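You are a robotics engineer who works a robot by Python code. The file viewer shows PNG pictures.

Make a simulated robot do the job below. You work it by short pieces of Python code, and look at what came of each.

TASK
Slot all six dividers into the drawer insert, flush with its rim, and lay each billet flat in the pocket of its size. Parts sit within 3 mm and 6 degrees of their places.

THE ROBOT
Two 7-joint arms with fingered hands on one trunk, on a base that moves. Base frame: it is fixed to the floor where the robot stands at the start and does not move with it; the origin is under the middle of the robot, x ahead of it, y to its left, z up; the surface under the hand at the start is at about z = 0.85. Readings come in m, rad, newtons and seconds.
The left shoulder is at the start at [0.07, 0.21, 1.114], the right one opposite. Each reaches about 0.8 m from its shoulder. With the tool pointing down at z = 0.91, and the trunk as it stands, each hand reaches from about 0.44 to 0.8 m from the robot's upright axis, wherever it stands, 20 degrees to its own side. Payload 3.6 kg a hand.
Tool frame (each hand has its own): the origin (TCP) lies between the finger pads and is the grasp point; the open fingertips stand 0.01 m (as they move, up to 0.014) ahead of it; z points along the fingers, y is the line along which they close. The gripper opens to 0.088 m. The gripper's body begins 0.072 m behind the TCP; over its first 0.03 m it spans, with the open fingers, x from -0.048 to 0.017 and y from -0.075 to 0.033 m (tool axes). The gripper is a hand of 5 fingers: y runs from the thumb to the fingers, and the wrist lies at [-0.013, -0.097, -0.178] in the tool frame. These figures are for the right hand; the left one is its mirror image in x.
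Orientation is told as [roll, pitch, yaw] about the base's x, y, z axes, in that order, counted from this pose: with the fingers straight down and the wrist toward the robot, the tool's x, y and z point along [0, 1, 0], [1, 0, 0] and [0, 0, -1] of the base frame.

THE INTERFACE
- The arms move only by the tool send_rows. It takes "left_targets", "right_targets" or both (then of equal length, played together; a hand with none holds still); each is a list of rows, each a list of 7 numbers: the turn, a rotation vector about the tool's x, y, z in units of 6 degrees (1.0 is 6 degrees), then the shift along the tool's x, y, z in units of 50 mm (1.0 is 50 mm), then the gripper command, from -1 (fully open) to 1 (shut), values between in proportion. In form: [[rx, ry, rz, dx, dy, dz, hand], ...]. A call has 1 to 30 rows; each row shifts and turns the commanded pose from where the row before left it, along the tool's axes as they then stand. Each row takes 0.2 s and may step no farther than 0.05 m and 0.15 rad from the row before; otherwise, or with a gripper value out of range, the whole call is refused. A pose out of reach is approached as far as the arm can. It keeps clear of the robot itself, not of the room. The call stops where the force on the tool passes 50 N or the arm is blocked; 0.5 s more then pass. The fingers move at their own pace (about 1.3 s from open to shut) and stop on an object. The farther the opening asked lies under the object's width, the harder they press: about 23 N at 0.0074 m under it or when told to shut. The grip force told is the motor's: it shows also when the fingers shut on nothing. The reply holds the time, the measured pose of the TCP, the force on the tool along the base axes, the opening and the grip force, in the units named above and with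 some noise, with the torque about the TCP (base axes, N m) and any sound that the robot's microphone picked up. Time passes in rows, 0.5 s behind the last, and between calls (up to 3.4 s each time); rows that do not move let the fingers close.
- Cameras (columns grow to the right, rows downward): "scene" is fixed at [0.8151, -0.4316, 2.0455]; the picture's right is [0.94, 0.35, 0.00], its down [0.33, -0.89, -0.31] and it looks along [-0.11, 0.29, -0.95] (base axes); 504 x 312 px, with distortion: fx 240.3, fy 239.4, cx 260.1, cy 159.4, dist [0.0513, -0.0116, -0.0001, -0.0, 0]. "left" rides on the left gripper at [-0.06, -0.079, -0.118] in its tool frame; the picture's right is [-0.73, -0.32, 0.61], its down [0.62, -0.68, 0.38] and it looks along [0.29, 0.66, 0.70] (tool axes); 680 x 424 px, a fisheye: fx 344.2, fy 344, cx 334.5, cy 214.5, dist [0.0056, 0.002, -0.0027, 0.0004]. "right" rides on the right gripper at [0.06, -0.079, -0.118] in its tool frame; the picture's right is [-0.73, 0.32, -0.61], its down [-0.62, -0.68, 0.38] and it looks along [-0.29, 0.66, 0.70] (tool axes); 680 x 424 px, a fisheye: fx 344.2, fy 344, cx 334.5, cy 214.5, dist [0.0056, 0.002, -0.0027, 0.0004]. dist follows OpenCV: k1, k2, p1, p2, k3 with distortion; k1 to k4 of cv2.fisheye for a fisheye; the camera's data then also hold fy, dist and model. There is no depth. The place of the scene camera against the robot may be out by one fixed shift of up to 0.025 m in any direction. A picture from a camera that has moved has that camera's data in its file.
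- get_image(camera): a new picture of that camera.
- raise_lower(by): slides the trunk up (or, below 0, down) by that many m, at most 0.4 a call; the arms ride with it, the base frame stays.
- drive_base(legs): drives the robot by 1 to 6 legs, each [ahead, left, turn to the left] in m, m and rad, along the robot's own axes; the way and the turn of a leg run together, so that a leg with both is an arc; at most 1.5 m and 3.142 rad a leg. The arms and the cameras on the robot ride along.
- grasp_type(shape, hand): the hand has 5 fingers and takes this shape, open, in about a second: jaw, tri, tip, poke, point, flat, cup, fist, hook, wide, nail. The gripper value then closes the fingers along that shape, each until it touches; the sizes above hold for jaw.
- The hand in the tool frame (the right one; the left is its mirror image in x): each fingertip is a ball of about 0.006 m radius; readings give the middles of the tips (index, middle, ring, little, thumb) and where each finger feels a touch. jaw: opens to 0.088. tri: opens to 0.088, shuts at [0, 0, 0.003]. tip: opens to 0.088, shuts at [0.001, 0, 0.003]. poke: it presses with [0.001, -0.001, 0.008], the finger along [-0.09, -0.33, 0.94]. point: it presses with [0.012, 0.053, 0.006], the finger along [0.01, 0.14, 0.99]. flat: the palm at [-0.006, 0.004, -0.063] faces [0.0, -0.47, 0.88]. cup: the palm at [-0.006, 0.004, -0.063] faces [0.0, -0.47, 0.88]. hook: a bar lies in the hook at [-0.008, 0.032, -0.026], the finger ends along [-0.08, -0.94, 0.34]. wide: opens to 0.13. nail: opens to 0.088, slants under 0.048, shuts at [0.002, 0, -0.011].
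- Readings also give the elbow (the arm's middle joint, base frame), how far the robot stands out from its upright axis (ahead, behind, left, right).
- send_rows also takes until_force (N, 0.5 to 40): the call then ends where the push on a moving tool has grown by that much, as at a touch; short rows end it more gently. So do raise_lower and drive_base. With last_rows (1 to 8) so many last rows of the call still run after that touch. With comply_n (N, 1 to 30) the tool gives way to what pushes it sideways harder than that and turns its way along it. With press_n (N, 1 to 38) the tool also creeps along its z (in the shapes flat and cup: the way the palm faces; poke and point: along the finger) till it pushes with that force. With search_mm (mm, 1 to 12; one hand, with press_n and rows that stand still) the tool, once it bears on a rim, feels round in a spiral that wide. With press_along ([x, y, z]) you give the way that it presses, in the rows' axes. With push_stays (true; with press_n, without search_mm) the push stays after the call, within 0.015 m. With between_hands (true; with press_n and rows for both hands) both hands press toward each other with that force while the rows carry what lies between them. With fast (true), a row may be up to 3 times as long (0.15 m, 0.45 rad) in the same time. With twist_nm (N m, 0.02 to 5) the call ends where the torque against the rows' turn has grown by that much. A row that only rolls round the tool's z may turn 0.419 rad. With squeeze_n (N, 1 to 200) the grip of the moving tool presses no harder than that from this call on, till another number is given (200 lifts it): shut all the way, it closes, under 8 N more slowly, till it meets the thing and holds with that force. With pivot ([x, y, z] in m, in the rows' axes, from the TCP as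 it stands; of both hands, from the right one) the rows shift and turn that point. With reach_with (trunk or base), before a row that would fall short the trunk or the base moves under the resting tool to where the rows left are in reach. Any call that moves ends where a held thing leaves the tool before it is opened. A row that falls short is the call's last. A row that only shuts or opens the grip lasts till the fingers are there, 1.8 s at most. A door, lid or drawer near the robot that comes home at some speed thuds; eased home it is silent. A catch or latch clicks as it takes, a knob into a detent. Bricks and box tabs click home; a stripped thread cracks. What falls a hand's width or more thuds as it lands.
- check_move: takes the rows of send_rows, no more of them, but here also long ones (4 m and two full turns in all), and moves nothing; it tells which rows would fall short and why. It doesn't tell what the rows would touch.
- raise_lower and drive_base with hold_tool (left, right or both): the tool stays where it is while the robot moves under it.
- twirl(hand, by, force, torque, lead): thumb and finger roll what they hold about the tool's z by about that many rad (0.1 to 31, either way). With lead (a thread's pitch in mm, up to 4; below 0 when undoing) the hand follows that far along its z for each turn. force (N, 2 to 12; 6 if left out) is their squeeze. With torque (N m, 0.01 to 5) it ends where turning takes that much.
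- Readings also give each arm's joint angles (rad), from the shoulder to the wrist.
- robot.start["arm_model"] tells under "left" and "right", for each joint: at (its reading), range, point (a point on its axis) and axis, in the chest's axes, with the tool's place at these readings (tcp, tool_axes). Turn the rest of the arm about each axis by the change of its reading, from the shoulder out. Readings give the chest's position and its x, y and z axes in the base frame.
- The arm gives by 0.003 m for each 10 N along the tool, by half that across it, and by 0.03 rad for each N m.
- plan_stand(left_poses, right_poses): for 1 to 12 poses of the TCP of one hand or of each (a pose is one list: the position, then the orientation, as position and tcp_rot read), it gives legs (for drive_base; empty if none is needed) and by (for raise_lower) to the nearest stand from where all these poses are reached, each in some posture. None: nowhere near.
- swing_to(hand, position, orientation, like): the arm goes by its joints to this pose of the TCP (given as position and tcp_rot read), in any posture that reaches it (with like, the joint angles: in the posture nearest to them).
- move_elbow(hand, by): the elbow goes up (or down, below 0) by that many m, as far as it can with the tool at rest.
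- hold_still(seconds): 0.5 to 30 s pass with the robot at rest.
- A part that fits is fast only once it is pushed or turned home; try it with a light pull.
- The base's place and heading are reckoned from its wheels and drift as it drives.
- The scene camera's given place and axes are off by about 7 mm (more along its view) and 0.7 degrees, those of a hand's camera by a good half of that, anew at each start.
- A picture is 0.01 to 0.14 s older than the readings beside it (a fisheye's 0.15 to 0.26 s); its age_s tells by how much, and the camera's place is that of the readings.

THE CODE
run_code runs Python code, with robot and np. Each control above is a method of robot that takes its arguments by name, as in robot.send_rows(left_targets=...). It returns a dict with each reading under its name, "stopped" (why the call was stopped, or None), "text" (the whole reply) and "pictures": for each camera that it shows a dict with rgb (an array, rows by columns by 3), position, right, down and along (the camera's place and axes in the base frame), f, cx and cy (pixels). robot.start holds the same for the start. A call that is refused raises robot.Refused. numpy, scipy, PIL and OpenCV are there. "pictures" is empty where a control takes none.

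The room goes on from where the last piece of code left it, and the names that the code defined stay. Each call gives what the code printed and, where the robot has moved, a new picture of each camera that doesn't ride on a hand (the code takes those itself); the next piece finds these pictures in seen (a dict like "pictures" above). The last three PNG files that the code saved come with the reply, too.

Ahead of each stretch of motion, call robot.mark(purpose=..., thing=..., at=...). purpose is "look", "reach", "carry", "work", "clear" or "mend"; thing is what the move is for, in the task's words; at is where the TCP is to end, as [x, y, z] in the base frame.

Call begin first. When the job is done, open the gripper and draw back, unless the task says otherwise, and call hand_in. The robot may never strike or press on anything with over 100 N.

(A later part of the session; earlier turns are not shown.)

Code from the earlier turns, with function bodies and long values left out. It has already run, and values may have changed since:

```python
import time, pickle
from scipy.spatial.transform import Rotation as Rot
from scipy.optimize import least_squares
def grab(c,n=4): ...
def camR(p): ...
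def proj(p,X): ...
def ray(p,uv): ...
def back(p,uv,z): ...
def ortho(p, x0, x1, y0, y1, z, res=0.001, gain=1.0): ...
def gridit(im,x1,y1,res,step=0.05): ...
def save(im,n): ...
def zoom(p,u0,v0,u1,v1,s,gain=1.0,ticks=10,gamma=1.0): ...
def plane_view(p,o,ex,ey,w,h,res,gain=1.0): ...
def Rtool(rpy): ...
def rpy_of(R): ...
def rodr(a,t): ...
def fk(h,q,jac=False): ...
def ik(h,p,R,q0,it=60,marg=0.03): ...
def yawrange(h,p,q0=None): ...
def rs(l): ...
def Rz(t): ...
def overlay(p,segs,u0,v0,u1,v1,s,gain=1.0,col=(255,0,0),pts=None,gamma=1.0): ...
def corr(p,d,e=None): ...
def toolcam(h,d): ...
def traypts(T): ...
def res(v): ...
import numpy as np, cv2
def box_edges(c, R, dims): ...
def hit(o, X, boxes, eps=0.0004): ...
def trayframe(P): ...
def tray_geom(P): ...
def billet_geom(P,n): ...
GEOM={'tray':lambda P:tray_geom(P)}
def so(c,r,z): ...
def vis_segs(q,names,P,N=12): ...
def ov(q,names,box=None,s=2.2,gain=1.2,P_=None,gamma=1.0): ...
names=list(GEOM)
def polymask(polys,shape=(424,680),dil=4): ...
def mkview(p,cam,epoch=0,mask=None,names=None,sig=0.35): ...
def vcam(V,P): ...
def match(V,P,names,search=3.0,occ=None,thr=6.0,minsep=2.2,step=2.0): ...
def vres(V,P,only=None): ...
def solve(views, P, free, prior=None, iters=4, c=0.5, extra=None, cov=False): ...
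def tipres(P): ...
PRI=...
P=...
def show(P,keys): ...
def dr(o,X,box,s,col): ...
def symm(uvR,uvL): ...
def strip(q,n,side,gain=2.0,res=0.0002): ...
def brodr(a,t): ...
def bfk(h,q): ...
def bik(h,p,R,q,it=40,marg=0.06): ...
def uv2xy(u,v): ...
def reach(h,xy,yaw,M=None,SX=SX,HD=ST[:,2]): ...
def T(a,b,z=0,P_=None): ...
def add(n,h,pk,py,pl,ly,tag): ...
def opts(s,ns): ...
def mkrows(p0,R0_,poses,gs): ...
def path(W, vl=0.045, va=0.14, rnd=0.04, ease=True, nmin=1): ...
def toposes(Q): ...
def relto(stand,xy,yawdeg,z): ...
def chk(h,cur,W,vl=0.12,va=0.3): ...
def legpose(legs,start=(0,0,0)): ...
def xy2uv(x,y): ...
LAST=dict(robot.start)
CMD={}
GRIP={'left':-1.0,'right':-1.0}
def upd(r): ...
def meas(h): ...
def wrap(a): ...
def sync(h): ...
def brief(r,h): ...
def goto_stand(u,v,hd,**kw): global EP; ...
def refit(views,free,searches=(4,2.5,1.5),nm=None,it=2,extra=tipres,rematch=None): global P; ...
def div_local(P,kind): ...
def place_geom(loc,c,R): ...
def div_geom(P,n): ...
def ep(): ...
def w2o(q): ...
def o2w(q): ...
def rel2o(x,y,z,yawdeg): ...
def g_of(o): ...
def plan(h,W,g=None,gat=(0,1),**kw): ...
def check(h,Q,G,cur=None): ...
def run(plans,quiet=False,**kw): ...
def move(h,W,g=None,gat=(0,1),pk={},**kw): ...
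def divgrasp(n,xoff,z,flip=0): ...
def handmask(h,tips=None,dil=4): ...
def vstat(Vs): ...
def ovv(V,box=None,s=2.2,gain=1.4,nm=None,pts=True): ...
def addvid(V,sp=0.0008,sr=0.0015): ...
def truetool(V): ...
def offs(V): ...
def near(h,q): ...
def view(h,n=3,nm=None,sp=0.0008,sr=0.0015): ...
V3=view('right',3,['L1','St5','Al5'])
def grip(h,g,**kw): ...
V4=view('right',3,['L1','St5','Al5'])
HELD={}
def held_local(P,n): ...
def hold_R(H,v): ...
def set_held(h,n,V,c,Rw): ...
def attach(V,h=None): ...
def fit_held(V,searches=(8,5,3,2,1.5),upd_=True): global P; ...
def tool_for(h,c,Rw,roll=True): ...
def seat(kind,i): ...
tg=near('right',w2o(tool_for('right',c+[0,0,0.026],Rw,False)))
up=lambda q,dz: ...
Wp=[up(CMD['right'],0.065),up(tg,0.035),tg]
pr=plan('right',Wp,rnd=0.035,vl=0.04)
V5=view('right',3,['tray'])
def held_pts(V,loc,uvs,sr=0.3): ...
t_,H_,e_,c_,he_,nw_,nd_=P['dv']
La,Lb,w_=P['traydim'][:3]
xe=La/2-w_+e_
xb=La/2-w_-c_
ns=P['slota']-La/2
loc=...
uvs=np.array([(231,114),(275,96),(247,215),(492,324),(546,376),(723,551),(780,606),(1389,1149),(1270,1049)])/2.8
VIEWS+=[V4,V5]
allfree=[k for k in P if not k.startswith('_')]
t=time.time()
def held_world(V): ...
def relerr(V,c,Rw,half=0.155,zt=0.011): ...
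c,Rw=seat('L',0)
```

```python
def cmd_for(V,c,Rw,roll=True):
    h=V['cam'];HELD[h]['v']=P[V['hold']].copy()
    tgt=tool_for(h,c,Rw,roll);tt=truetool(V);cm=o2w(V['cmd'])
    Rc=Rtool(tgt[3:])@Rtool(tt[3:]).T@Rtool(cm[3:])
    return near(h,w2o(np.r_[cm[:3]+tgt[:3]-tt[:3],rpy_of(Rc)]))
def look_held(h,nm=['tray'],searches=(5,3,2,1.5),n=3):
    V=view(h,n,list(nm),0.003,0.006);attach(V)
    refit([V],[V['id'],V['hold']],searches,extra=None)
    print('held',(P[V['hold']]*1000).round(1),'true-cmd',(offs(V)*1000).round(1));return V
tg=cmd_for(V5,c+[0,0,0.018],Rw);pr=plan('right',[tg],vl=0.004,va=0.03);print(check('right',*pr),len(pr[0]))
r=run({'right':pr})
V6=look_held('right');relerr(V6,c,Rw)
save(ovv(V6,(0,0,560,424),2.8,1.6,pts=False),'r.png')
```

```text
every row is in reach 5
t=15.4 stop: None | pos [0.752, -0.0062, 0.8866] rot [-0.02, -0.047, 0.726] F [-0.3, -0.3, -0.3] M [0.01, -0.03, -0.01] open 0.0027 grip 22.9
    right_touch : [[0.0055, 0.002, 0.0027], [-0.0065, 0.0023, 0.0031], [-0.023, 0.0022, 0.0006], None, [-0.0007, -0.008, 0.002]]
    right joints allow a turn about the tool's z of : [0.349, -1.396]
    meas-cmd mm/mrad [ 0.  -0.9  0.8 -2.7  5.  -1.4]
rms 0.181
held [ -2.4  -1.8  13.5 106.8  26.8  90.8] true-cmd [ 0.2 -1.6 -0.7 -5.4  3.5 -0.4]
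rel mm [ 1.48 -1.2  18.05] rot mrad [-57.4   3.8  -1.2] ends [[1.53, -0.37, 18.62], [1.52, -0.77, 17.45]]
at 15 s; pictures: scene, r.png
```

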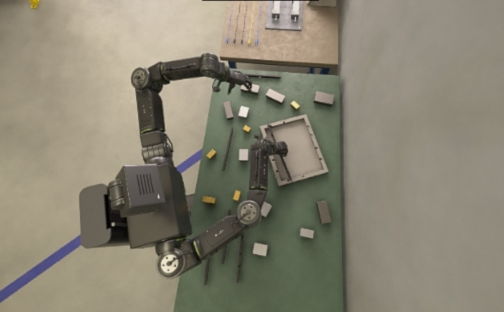

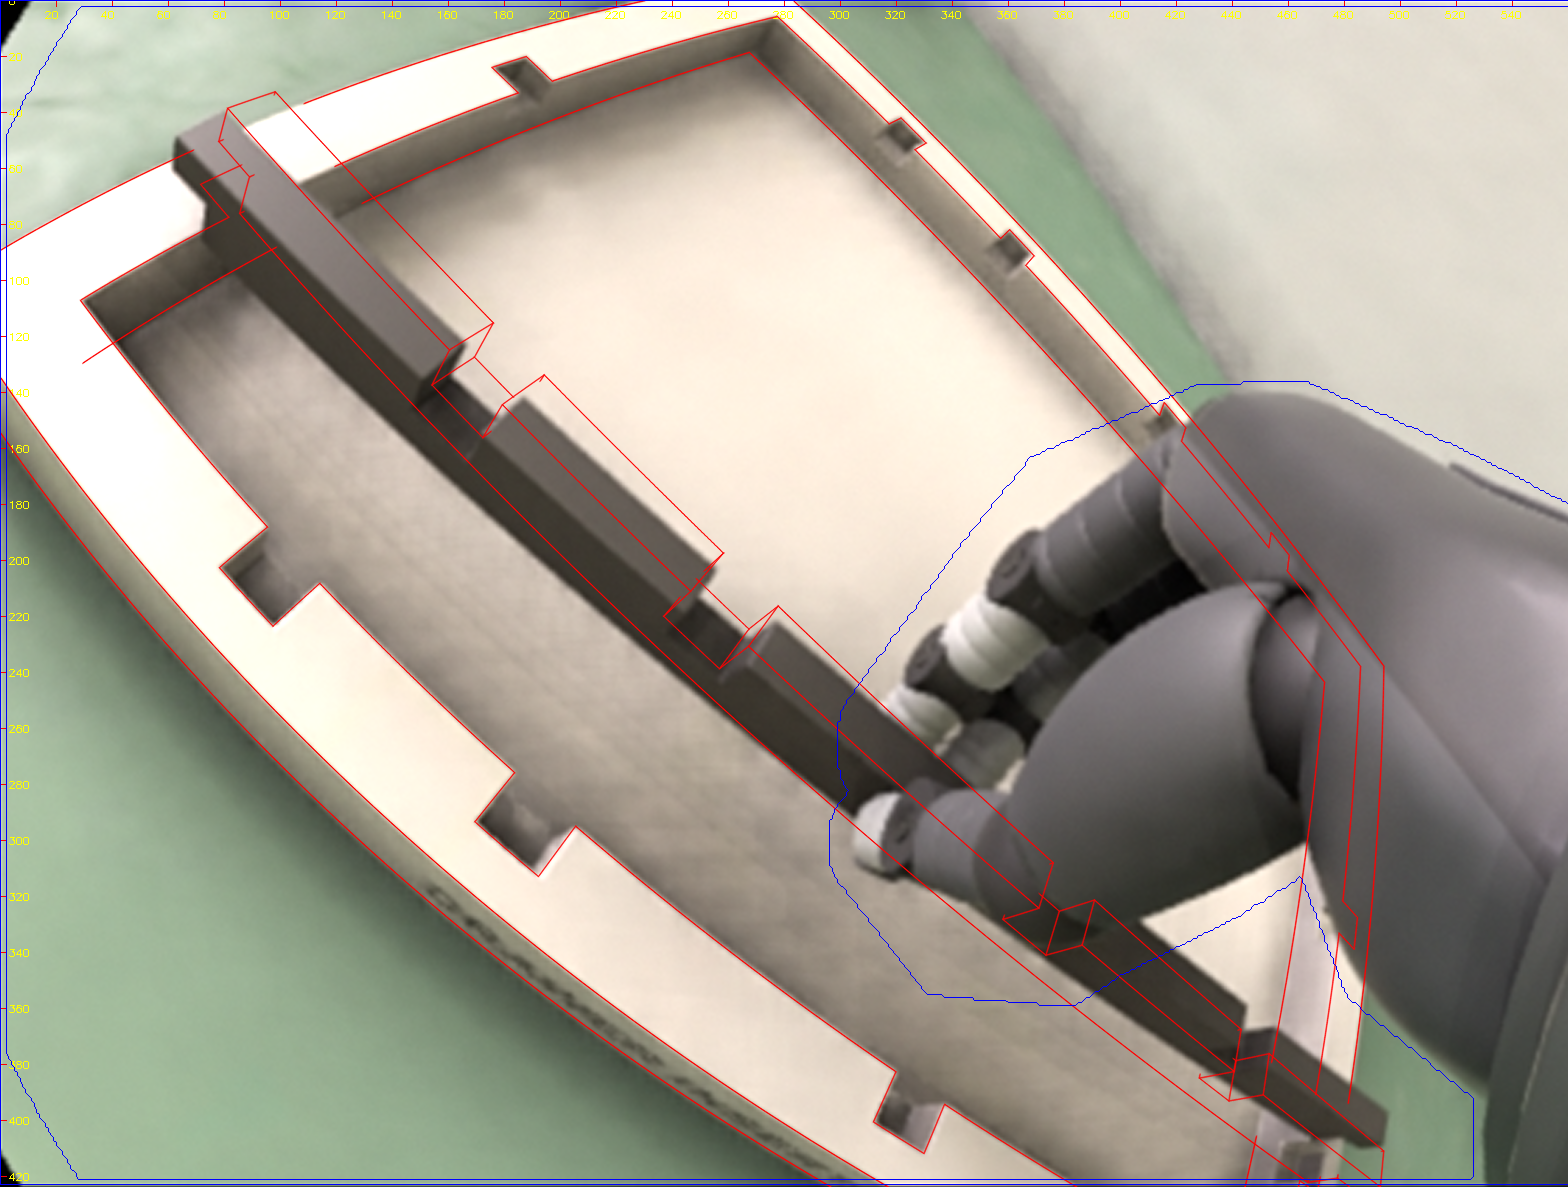

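```python
def samples(V,P,n,occ=()):
    q=vcam(V,P);geo=V.get('geom',GEOM);E,bx=geo[n](P)
    for o in occ: bx=bx+geo[o](P)[1]
    uv=proj(q,E);Ls=np.linalg.norm(uv[:,0]-uv[:,1],axis=1);idx=[];ts=[]
    for i,L in enumerate(Ls):
        if 4<L<2000:
            k=int(min(40,max(2,L/3)));idx+=[i]*k;ts+=list((np.arange(k)+.5)/k)
    idx=np.array(idx);ts=np.array(ts);X=E[idx,0]+(E[idx,1]-E[idx,0])*ts[:,None];m=~hit(q['position'],X,bx)
    D=E[idx,1]-E[idx,0];return X[m],(D/np.linalg.norm(D,axis=1)[:,None])[m]
def gradim(V,sg):
    k=('g',sg)
    if k not in V:
        I=np.log(V['p']['rgb']+12);I=cv2.GaussianBlur(I,(0,0),sg);gx_=cv2.Sobel(I,cv2.CV_32F,1,0)/8;gy_=cv2.Sobel(I,cv2.CV_32F,0,1)/8
        gx_[V['mask']]=0;gy_[V['mask']]=0;V[k]=(gx_,gy_)
    return V[k]
def escore(V,q,X,D,sg,cap):
    uv=proj(q,X);tg=proj(q,X+D*1e-4)-uv;tg/=np.linalg.norm(tg,axis=-1,keepdims=True);gx_,gy_=gradim(V,sg)
    u=uv[...,0].astype(np.float32);v=uv[...,1].astype(np.float32)
    a=cv2.remap(gx_,u,v,cv2.INTER_LINEAR);b=cv2.remap(gy_,u,v,cv2.INTER_LINEAR)
    gn=np.linalg.norm(-a*tg[...,1:2]+b*tg[...,0:1],axis=-1);gt=np.linalg.norm(a*tg[...,0:1]+b*tg[...,1:2],axis=-1)
    return np.tanh(np.maximum(gn-gt,0)/cap).sum(-1)
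def coarse(V,n,key,setp,spread,seed=0,N=1500,occ=(),center=None):
    # random search over a rigid motion (world axes Rf about centre), coarse to fine
    rng=np.random.default_rng(seed);q=vcam(V,P);X,D=samples(V,P,n,occ);c0,Rf=center
    if len(X)<5: return np.zeros(6)
    best=np.zeros((1,6));sp=np.array(spread,float)
    for sg,f,keep in [(2.5,1,12),(1.8,0.3,6),(1.2,0.12,3),(0.8,0.04,1)]:
        C=best[rng.integers(len(best),size=N)]+rng.uniform(-1,1,(N,6))*sp*f;C[:len(best)]=best
        Rm=Rf@Rot.from_rotvec(C[:,3:]).as_matrix()@Rf.T
        Xs=np.einsum('nij,kj->nki',Rm,X-c0)+c0+(C[:,:3]@Rf.T)[:,None];Ds=np.einsum('nij,kj->nki',Rm,D)
        s=escore(V,q,Xs,Ds,sg,0.12/sg);best=C[np.argsort(-s)[:keep]]
    return best[0]
def coarse_held(V,spread=(.002,.003,.002,.06,.04,.12)):
    tt=truetool(V);Rt=Rtool(tt[3:]);b=coarse(V,'held',None,None,spread,center=(tt[:3],Rt),N=3000)
    v=P[V['hold']];Rb=Rot.from_rotvec(b[3:]);v=np.r_[Rb.apply(v[:3])+b[:3],(Rb*Rot.from_rotvec(v[3:])).as_rotvec()]
    P[V['hold']]=v;PRI[V['hold']]=(v.copy(),[.003]*3+[.08]*3)
def look_held(h,nm=['tray'],searches=(4,2.5,1.5,1.5),n=2,spread=(.002,.003,.002,.06,.04,.12),quiet=False):
    V=view(h,n,list(nm),0.003,0.006);attach(V);coarse_held(V,spread)
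    refit([V],[V['id'],V['hold']],searches,extra=None)
    if not quiet: print('held',(P[V['hold']]*1000).round(1),'true-cmd',(offs(V)*1000).round(1))
    return V
P[V6['hold']]=P[V5['hold']].copy();t=time.time();coarse_held(V6);refit([V6],[V6['id'],V6['hold']],(3,2,1.5),extra=None);print(time.time()-t,(P[V6['hold']]*1000).round(1));relerr(V6,c,Rw)
V7=look_held('right');relerr(V7,c,Rw)
print(np.abs(V7['p']['rgb']-V6['p']['rgb']).mean(),V7['p']['age_s'],V6['p']['age_s'])
save(ovv(V7,(0,0,560,424),2.8,1.6,pts=False),'r.png')
La,Lb,w_,hr,fl=P['traydim'];o,R=trayframe(P)
save(plane_view(vcam(V7,P),o+R@[0.09,0,0.024],R[:,0],[0,0,-1],0.16,0.028,0.00012,2.0),'l.png')
```

```text
rms 0.204
9.453781366348267 [-3.4 -0.6 13.5 24.  31.2 20.9]
rel mm [ 2.31  0.1  18.07] rot mrad [24.4 10.2 69.7] ends [[2.82, -10.98, 19.51], [2.05, 10.65, 16.62]]
rms 0.202
held [-3.4 -0.6 13.5 23.9 31.2 20.9] true-cmd [ 0.2 -1.6 -0.7 -5.3  3.4 -0.4]
rel mm [ 2.31  0.11 18.06] rot mrad [24.6 10.1 69.7] ends [[2.81, -10.97, 19.49], [2.04, 10.65, 16.62]]
3.5459502 0.173 0.173
at 15 s; pictures: r.png, l.png
```

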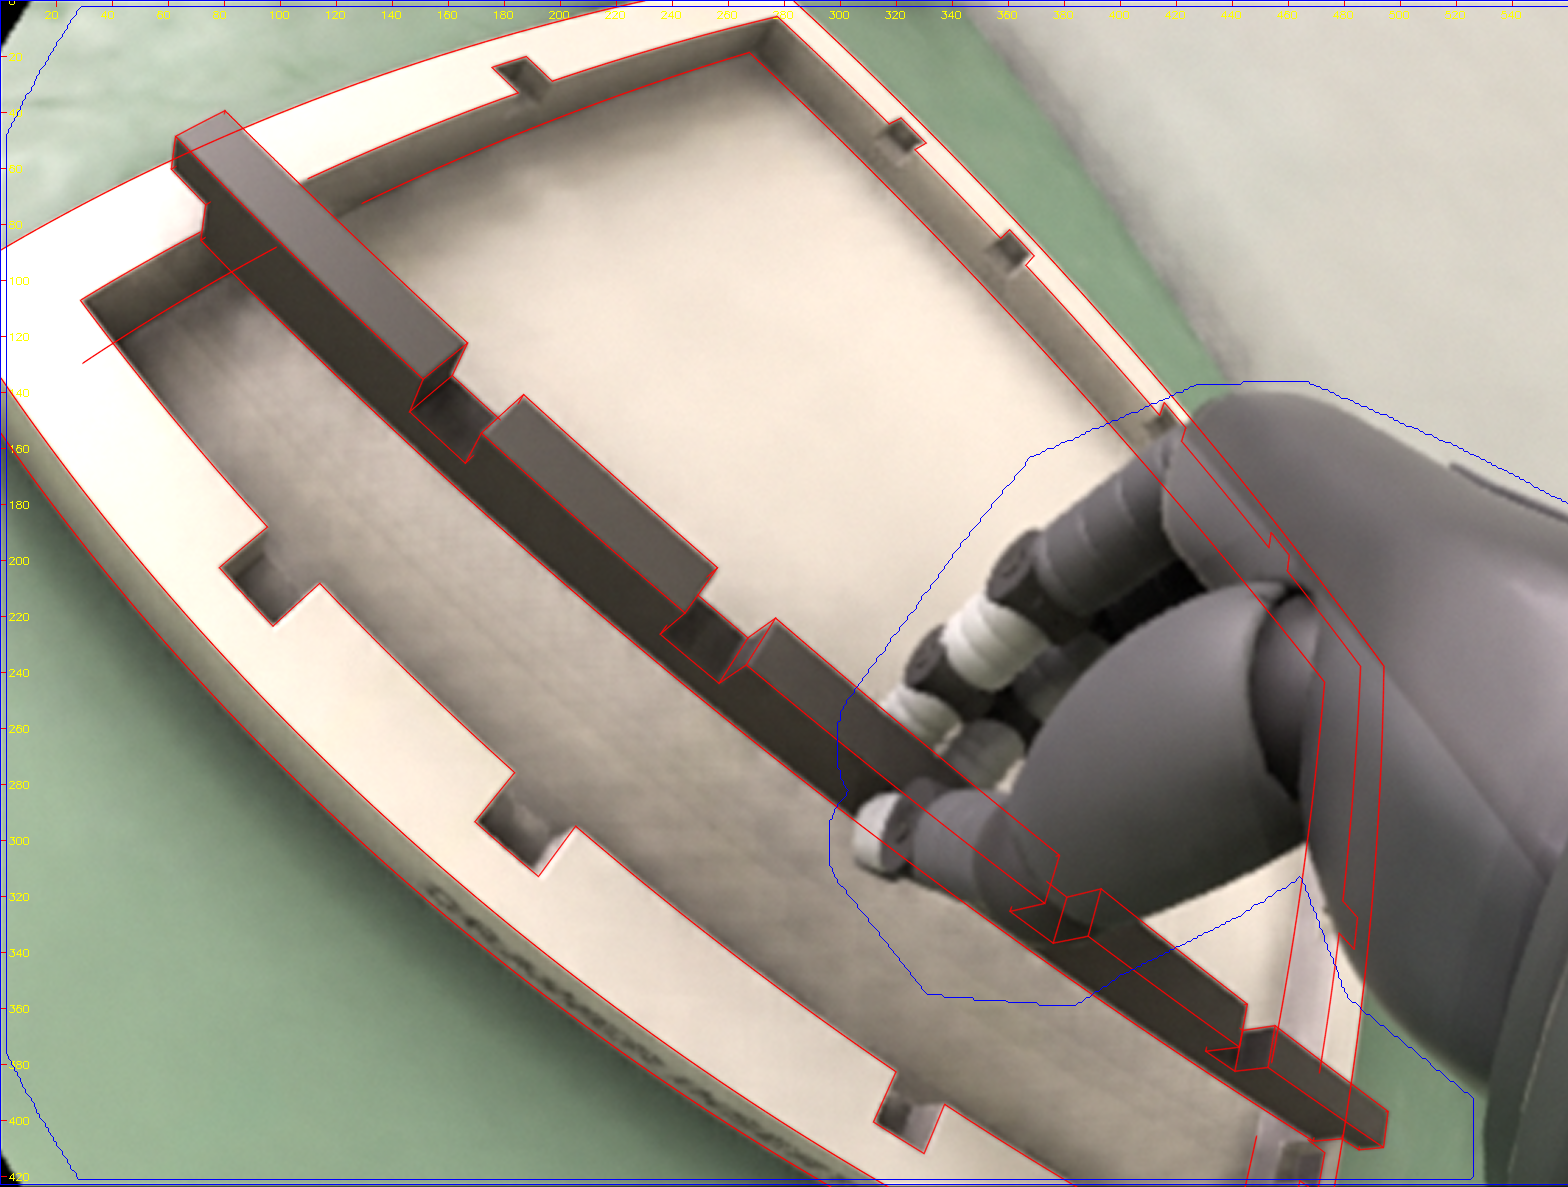

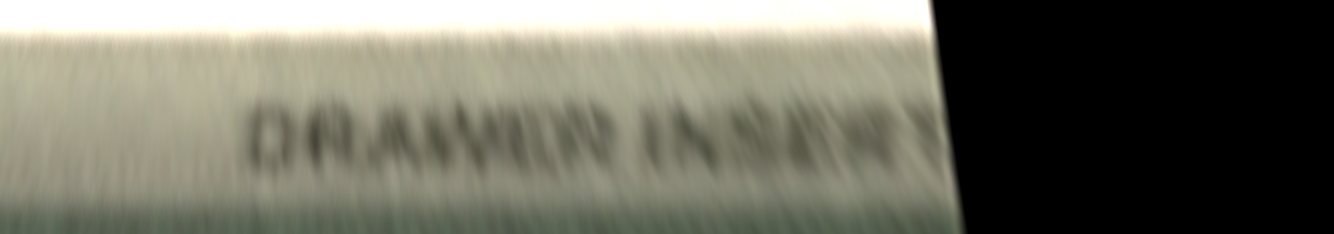

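```python
HELD['right']['v']=P[V7['hold']].copy()
for i in range(2):
    r=upd(robot.hold_still(seconds=0.5));brief(r,'right')
    V=look_held('right');HELD['right']['v']=P[V['hold']].copy();relerr(V,c,Rw)
```

```text
t=15.9 stop: None | pos [0.7518, -0.0059, 0.8865] rot [-0.02, -0.047, 0.726] F [-0.3, -0.4, 0.1] M [0.0, -0.01, 0.02] open 0.0028 grip 22.8
    left_mean force : [0.25, 0.08, 0.02]
    right_mean force : [-0.26, -0.14, -0.48]
    right_touch : [[0.005, 0.0016, 0.004], [-0.0094, 0.0024, 0.0032], [-0.0228, 0.0021, 0.0007], None, [-0.0005, -0.0084, 0.0019]]
rms 0.2
held [-3.4 -0.7 13.5 17.8 30.7 22.9] true-cmd [ 0.2 -1.7 -0.6 -5.2  3.4 -0.7]
rel mm [ 2.4  -0.13 18.24] rot mrad [30.7 10.2 67.5] ends [[2.88, -10.93, 19.65], [2.16, 10.01, 16.82]]
t=16.4 stop: None | pos [0.7517, -0.0058, 0.8864] rot [-0.02, -0.047, 0.726] F [-0.9, -0.2, -0.7] M [0.01, -0.03, -0.01] open 0.0024 grip 23.0
    left_mean force : [-0.01, -0.09, 0.13]
    right_mean force : [-0.15, -0.25, -0.31]
    right_touch : [[0.0044, 0.0032, 0.0026], [-0.0084, 0.0023, 0.0029], [-0.0233, 0.0017, 0.0003], None, [-0.0008, -0.0081, 0.0017]]
rms 0.194
held [-3.1 -0.6 13.6 23.2 30.  22.1] true-cmd [-0.1 -1.6 -0.8 -5.1  3.4 -0.6]
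rel mm [ 1.83 -0.13 17.92] rot mrad [25.2  9.4 68.3] ends [[2.31, -11.0, 19.23], [1.58, 10.18, 16.6]]
at 16 s; pictures: scene
```

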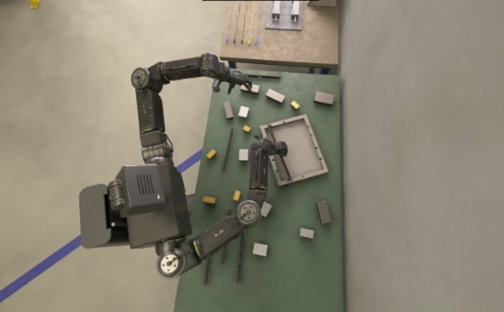

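```python
tg=cmd_for(V,c+[0,0,0.0175],Rw);pr=plan('right',[tg],vl=0.002,va=0.015);print(check('right',*pr),len(pr[0]))
r=run({'right':pr})
V=look_held('right');relerr(V,c,Rw);print(r['right_fingertips'])
save(ovv(V,(0,0,560,424),2.8,1.6,pts=False),'r.png')
```

```text
every row is in reach 7
t=17.9 stop: None | pos [0.7514, -0.0046, 0.8859] rot [-0.027, -0.024, 0.661] F [-0.7, 0.2, -1.5] M [-0.01, 0.03, -0.03] open 0.0025 grip 23.3
    right_touch : [[0.0047, 0.0025, 0.0032], [-0.0075, 0.0017, 0.0032], [-0.0227, 0.0022, -0.001], None, [-0.0003, -0.0065, 0.003]]
    right joints allow a turn about the tool's z of : [0.349, -1.396]
    meas-cmd mm/mrad [ 0.  -1.3  0.5 -1.8  2.3  1.6]
rms 0.181
held [-2.9 -0.4 13.7 22.2 27.  41.7] true-cmd [ 0.3 -1.9 -0.7 -3.7 -3.8  8.5]
rel mm [ 0.27  0.34 17.53] rot mrad [  8.5  -1.2 -10.4] ends [[0.26, 1.86, 17.35], [0.24, -1.38, 17.72]]
[[0.0042, 0.0062, 0.0031], [-0.008, 0.0059, 0.0031], [-0.0237, 0.0058, -0.0006], [-0.0359, 0.0018, -0.0112], [-0.0001, -0.0105, 0.0022]]
at 18 s; pictures: scene, r.png
```

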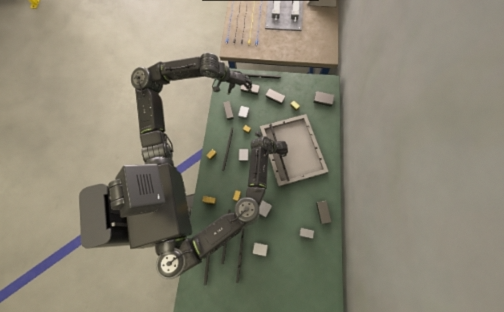

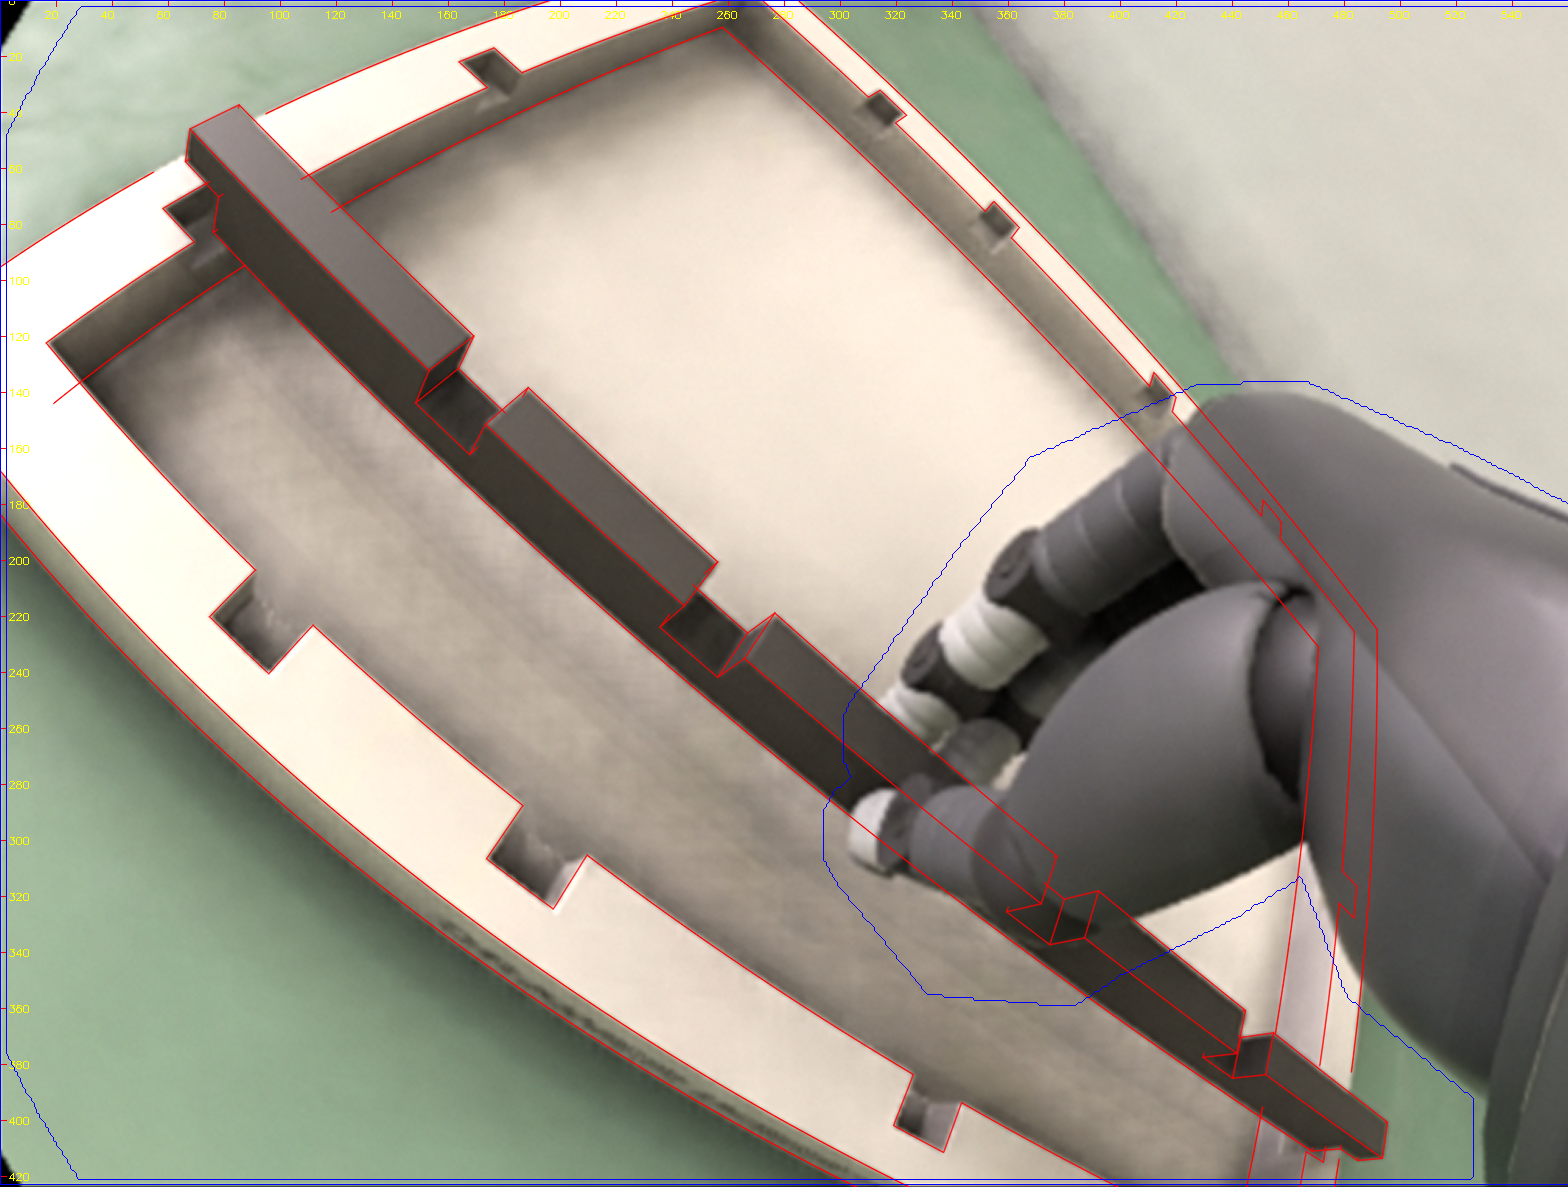

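```python
def still(pl,n=1): Q,G=pl;return np.vstack([Q]+[Q[-1:]]*n),np.r_[G,[G[-1]]*n]
tg=cmd_for(V,c+[0,0,0.0092],Rw);tg[5]=CMD['right'][5]+0.008
pr=still(plan('right',[tg],vl=0.002,va=0.015));print(len(pr[0]))
r=run({'right':pr},until_force=4)
V=look_held('right');relerr(V,c,Rw);print(r['right_fingertips'])
save(ovv(V,(0,0,560,424),2.8,1.6,pts=False),'r.png')
```

```text
7
t=19.9 stop: None | pos [0.7515, -0.0043, 0.8769] rot [-0.027, -0.017, 0.666] F [1.6, -2.0, -0.4] M [0.02, -0.03, 0.0] open 0.0024 grip 22.9
    right_touch : [[0.0051, 0.0033, 0.0037], [-0.0077, 0.0025, 0.0024], [-0.0221, 0.0008, -0.0015], None, [0.0002, -0.007, 0.0025]]
    right joints allow a turn about the tool's z of : [0.175, -1.396]
    meas-cmd mm/mrad [ 0.5 -1.  -0.2 -3.2  0.8 -1.4]
rms 0.161
held [-2.7 -0.6 13.6 22.6 32.9 73.6] true-cmd [-0.  -1.3 -1.2 -4.6  0.7  0.7]
rel mm [-0.88 -0.16  8.79] rot mrad [ -4.5   5.2 -42.2] ends [[-0.68, 6.42, 9.58], [-0.96, -6.65, 8.0]]
[[0.0042, 0.0062, 0.0031], [-0.0074, 0.0054, 0.0029], [-0.0234, 0.0047, -0.0017], [-0.0359, 0.0018, -0.0112], [-0.0001, -0.0105, 0.0022]]
at 20 s; pictures: scene, r.png
```

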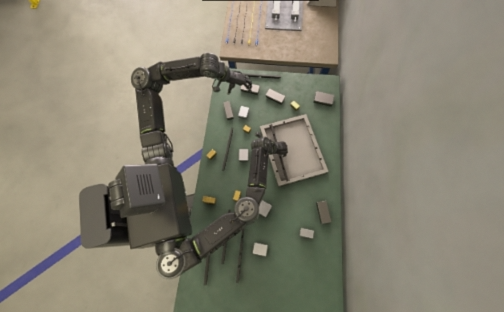

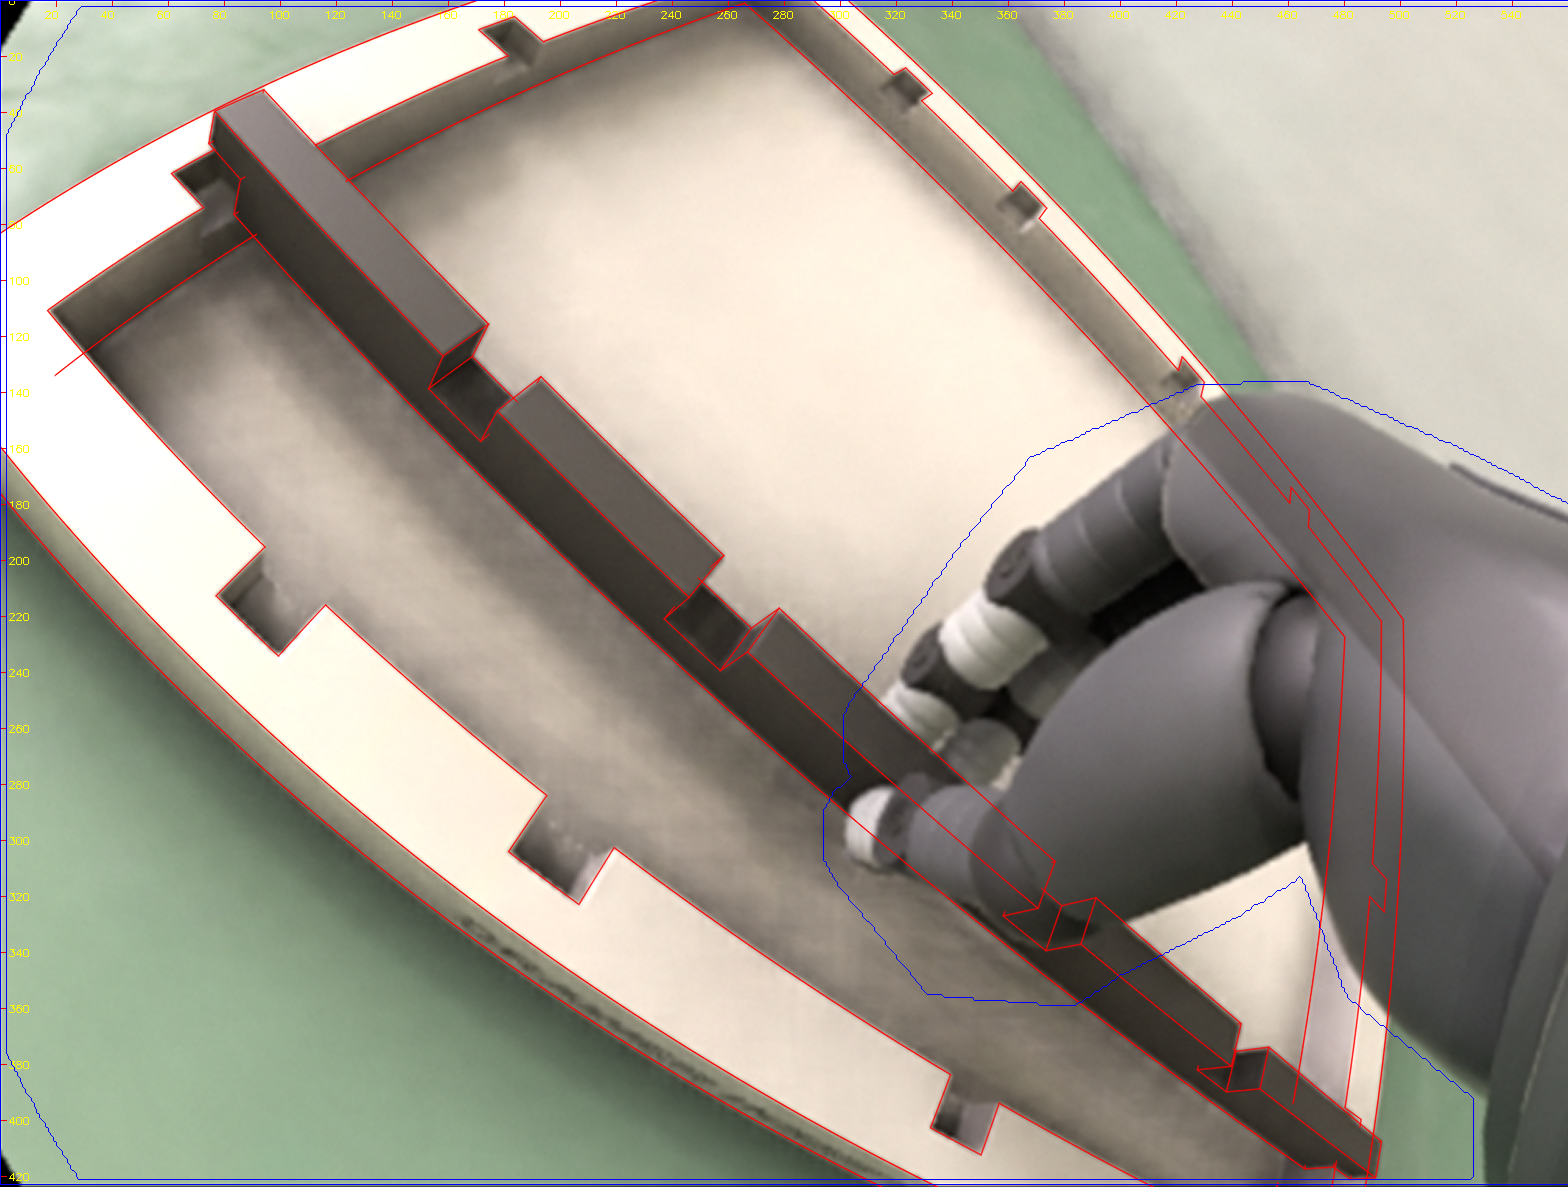

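```python
HELD['right']['v']=P[V['hold']].copy()
tg=CMD['right'].copy();tg[:3]+=Rz(-ep()[2])@Rw[:,0]*0.0009
pr=still(plan('right',[tg]),3)
r=run({'right':pr},squeeze_n=10)
V=look_held('right');relerr(V,c,Rw);print(r['right_fingertips']);HELD['right']['v']=P[V['hold']].copy()
for i in range(2):
    r=upd(robot.hold_still(seconds=1.0));brief(r,'right')
    V=look_held('right');HELD['right']['v']=P[V['hold']].copy();relerr(V,c,Rw);print(r['right_fingertips'])
```

```text
t=21.2 stop: None | pos [0.7524, -0.0039, 0.8763] rot [-0.027, -0.017, 0.668] F [0.9, 0.3, -0.6] M [0.01, -0.07, 0.0] open 0.003 grip 9.6
    left_mean force : [0.04, 0.12, -0.07]
    right_mean force : [-0.13, -0.07, -0.8]
    right_touch : [[0.0045, 0.0021, 0.0032], [-0.0083, 0.002, 0.0033], [-0.0221, 0.0002, 0.0004], None, [-0.001, -0.008, 0.0034]]
    right joints allow a turn about the tool's z of : [0.349, -1.396]
    meas-cmd mm/mrad [ 0.8  0.1 -0.8 -3.2  0.8  0.6]
rms 0.187
held [ -2.7  -1.1  13.9 -29.7  20.2  92.2] true-cmd [ 0.1 -0.9 -0.9 -4.7  0.3  0.8]
rel mm [-0.25 -0.34  8.84] rot mrad [ 48.7  -6.6 -60. ] ends [[-0.06, 8.44, 8.03], [-0.62, -10.19, 9.62]]
[[0.0049, 0.0049, 0.0033], [-0.009, 0.0047, 0.0038], [-0.0231, 0.0047, -0.0002], [-0.0359, 0.0018, -0.0112], [0.0001, -0.0127, 0.0033]]
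t=22.2 stop: None | pos [0.7524, -0.0039, 0.8763] rot [-0.027, -0.017, 0.668] F [0.7, 0.0, -1.3] M [-0.01, -0.02, 0.02] open 0.003 grip 9.7
    left_mean force : [0.14, 0.4, -0.01]
    right_mean force : [0.17, 0.18, -0.56]
    right_touch : [[0.0048, 0.0024, 0.0033], [-0.0081, 0.0011, 0.0029], [-0.0228, 0.0, -0.0003], None, [-0.0001, -0.0078, 0.0028]]
rms 0.187
held [ -2.6  -1.1  13.9 -33.   29.2  79.3] true-cmd [ 0.1 -0.9 -0.9 -4.8  0.2  0.8]
rel mm [-0.33 -0.29  8.77] rot mrad [ 51.8   2.2 -46.9] ends [[-0.15, 6.4, 9.28], [-0.49, -8.11, 8.23]]
[[0.0049, 0.0049, 0.0033], [-0.009, 0.0047, 0.0038], [-0.0231, 0.0047, -0.0002], [-0.0359, 0.0018, -0.0112], [0.0, -0.0115, 0.0026]]
t=23.2 stop: None | pos [0.7524, -0.0039, 0.8763] rot [-0.027, -0.017, 0.668] F [0.3, 0.0, -1.1] M [-0.01, 0.02, 0.0] open 0.0034 grip 9.7
    left_mean force : [0.14, -0.01, -0.19]
    right_mean force : [0.17, 0.07, -0.41]
    right_touch : [[0.0048, 0.002, 0.0029], [-0.0079, 0.0004, 0.0035], [-0.0218, 0.0004, 0.0002], None, [0.0006, -0.008, 0.0029]]
rms 0.186
held [ -2.6  -1.   14.  -31.9  29.1  79. ] true-cmd [ 0.1 -0.9 -0.9 -4.8  0.2  0.8]
rel mm [-0.33 -0.25  8.75] rot mrad [ 50.6   2.1 -46.7] ends [[-0.15, 6.41, 9.25], [-0.49, -8.03, 8.22]]
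[[0.0049, 0.0049, 0.0033], [-0.009, 0.0047, 0.0038], [-0.0231, 0.0047, -0.0002], [-0.0359, 0.0018, -0.0112], [0.0, -0.0115, 0.0026]]
at 23 s; pictures: scene
```

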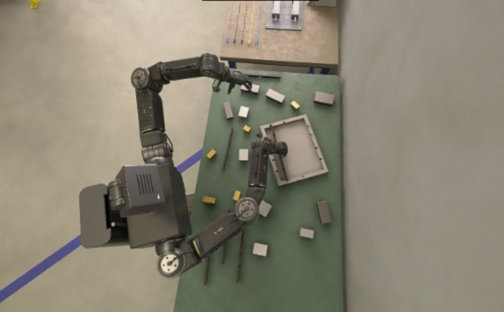

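```python
tg=cmd_for(V,c+[0,0,0.0088],Rw)
pr=still(plan('right',[tg],vl=0.002,va=0.02),1);print(len(pr[0]))
r=run({'right':pr},until_force=4)
V=look_held('right');relerr(V,c,Rw);print(r['right_fingertips'])
save(ovv(V,(0,0,560,424),2.8,1.6,pts=False),'r.png')
```

```text
7
t=24.9 stop: None | pos [0.7519, -0.0055, 0.8775] rot [-0.025, 0.033, 0.712] F [1.3, 0.8, -0.7] M [-0.03, -0.03, -0.02] open 0.0029 grip 10.0
    right_touch : [[0.0048, 0.0033, 0.0033], [-0.0081, 0.0006, 0.0028], [-0.0214, 0.0004, -0.0002], None, [0.0002, -0.0081, 0.0033]]
    right joints allow a turn about the tool's z of : [0.349, -1.222]
    meas-cmd mm/mrad [-0.5 -1.8  0.4 -1.9  0.2 -2.1]
rms 0.168
held [ -3.   -0.9  14.  -16.6  22.9 101.6] true-cmd [ 0.1 -1.2 -1.2 -3.8 -3.5 -3.5]
rel mm [ 0.6  -0.03  8.41] rot mrad [-11.1  -5.8 -27.1] ends [[0.6, 4.29, 7.48], [0.48, -4.1, 9.34]]
[[0.0041, 0.0059, 0.0032], [-0.0091, 0.0065, 0.003], [-0.0234, 0.0037, -0.0001], [-0.0359, 0.0018, -0.0112], [0.0, -0.0115, 0.0026]]
at 25 s; pictures: scene, r.png
```

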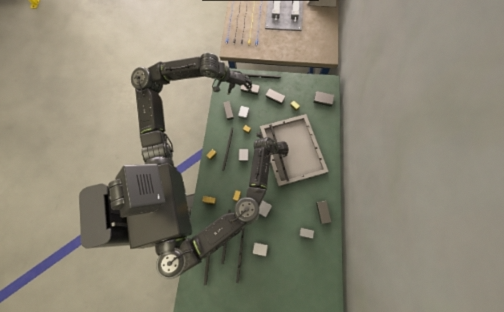

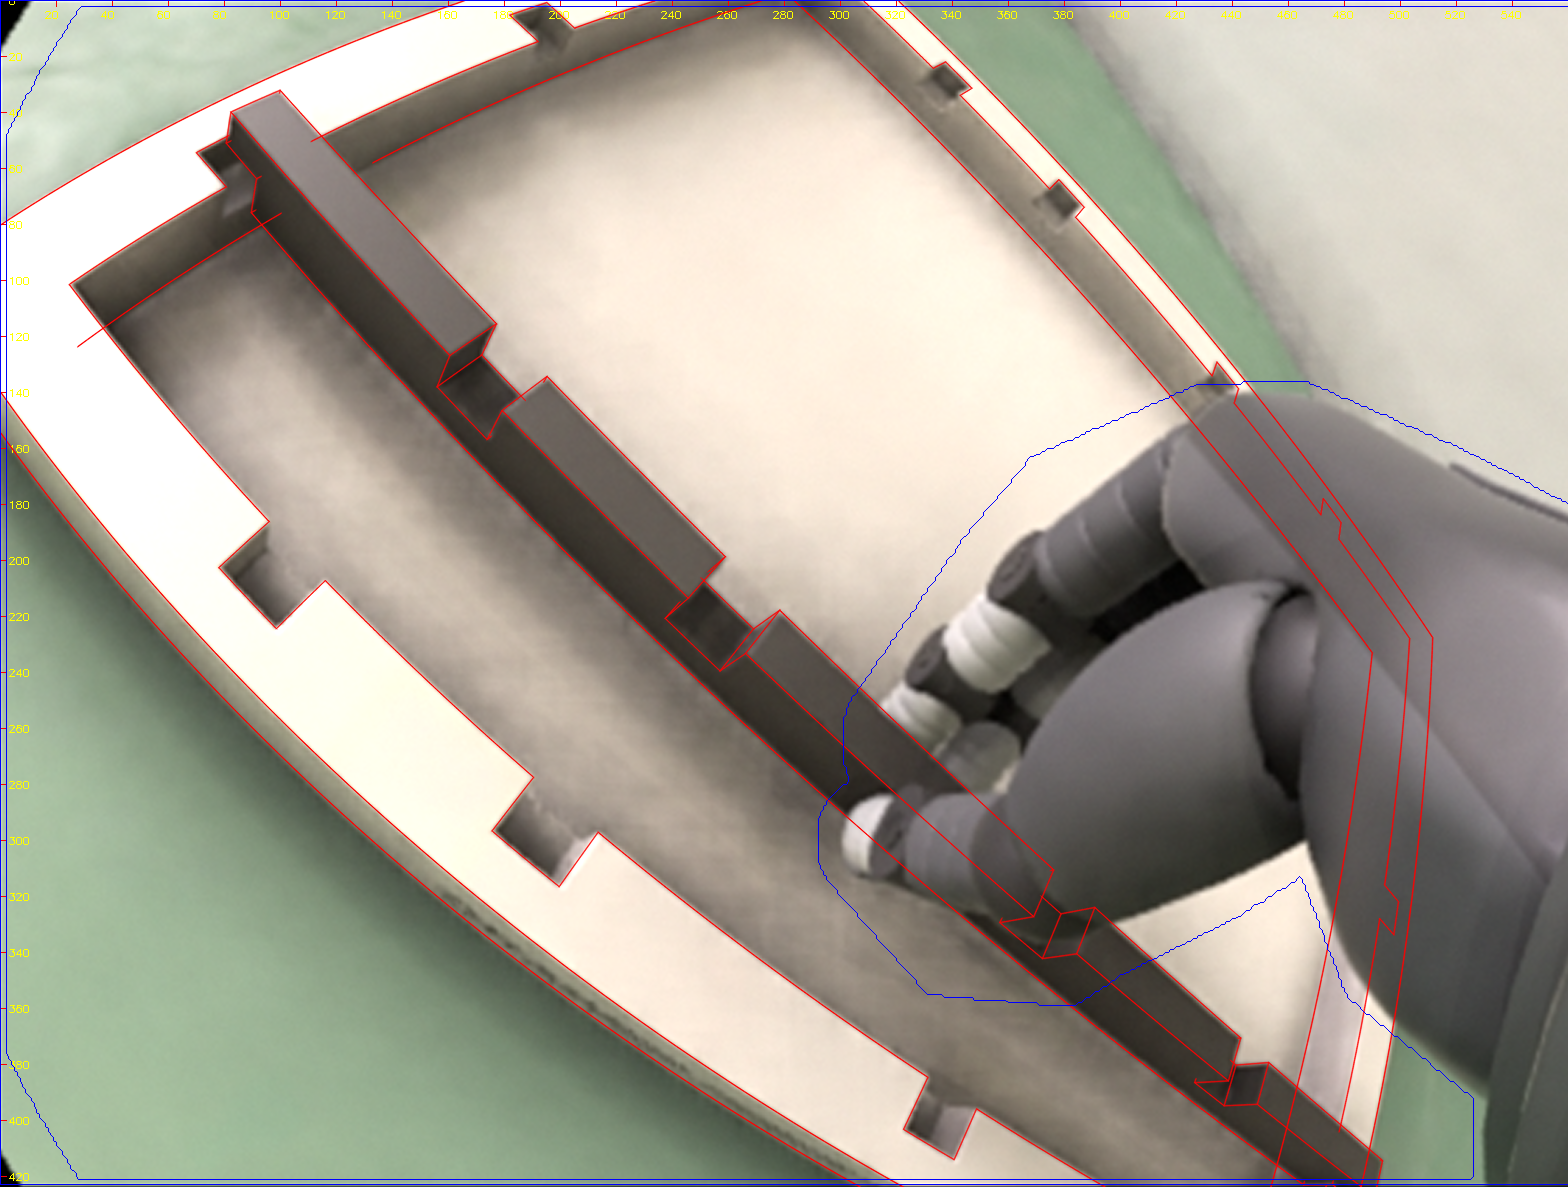

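```python
def wv(v): return Rz(-ep()[2])@np.asarray(v,float)
def shift(q,v): q=np.array(q,float);q[:3]+=wv(v);return q
def pressmove(h,vec,n,pn,pre=2,post=2,**kw):
    q0=CMD[h].copy();Q=np.array([q0]*pre+[shift(q0,np.array(vec)*(i+1)/n) for i in range(n)]);Q=np.vstack([Q]+[Q[-1:]]*post)
    z0_=LAST[h+'_position'][2]-q0[2]
    r=run({h:(Q,np.full(len(Q),GRIP[h]))},press_n=pn,**kw)
    if not r['stopped']: CMD[h][2]=r[h+'_position'][2]-z0_
    return r
HELD['right']['v']=P[V['hold']].copy()
robot.mark(purpose='work',thing='long divider',at=[float(x) for x in CMD['right'][:3]-[0,0,0.0085]])
r=pressmove('right',-Rw[:,1]*0.0052,8,2.0,pre=3,post=3)
print(r['text'][:200] if r['stopped'] else '')
V=look_held('right',spread=(.002,.003,.002,.1,.06,.12));relerr(V,c,Rw);print(r['right_fingertips'])
save(ovv(V,(0,0,560,424),2.8,1.6,pts=False),'r.png')
```

```text
t=28.0 stop: None | pos [0.7485, -0.0059, 0.8718] rot [-0.025, 0.033, 0.712] F [-0.7, 0.1, -0.8] M [-0.02, -0.02, -0.02] open 0.0029 grip 9.8
    left_mean force : [0.13, -0.04, 0.21]
    right_mean force : [-0.02, 0.24, -0.8]
    right_touch : [[0.0052, 0.0032, 0.0029], [-0.008, 0.0014, 0.0027], [-0.0219, -0.0007, 0.0001], None, [-0.0012, -0.0077, 0.0035]]
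    right joints allow a turn about the tool's z of : [0.349, -1.396]
    meas-cmd mm/mrad [ 0.3  0.9 -5.3 -1.9  0.2 -2.1]

rms 0.163
held [ -3.1  -0.9  14.1  -6.1   2.5 106.8] true-cmd [ 0.2 -0.8  0.3 -2.6 -0.4 -1. ]
rel mm [ 0.51 -4.86  4.2 ] rot mrad [-23.9 -25.8 -29.6] ends [[0.35, -0.06, 0.13], [0.11, -9.13, 8.25]]
[[0.0041, 0.0059, 0.0032], [-0.0091, 0.0065, 0.003], [-0.0234, 0.0037, -0.0001], [-0.0359, 0.0018, -0.0112], [0.0, -0.0115, 0.0026]]
at 28 s; pictures: scene, r.png
```

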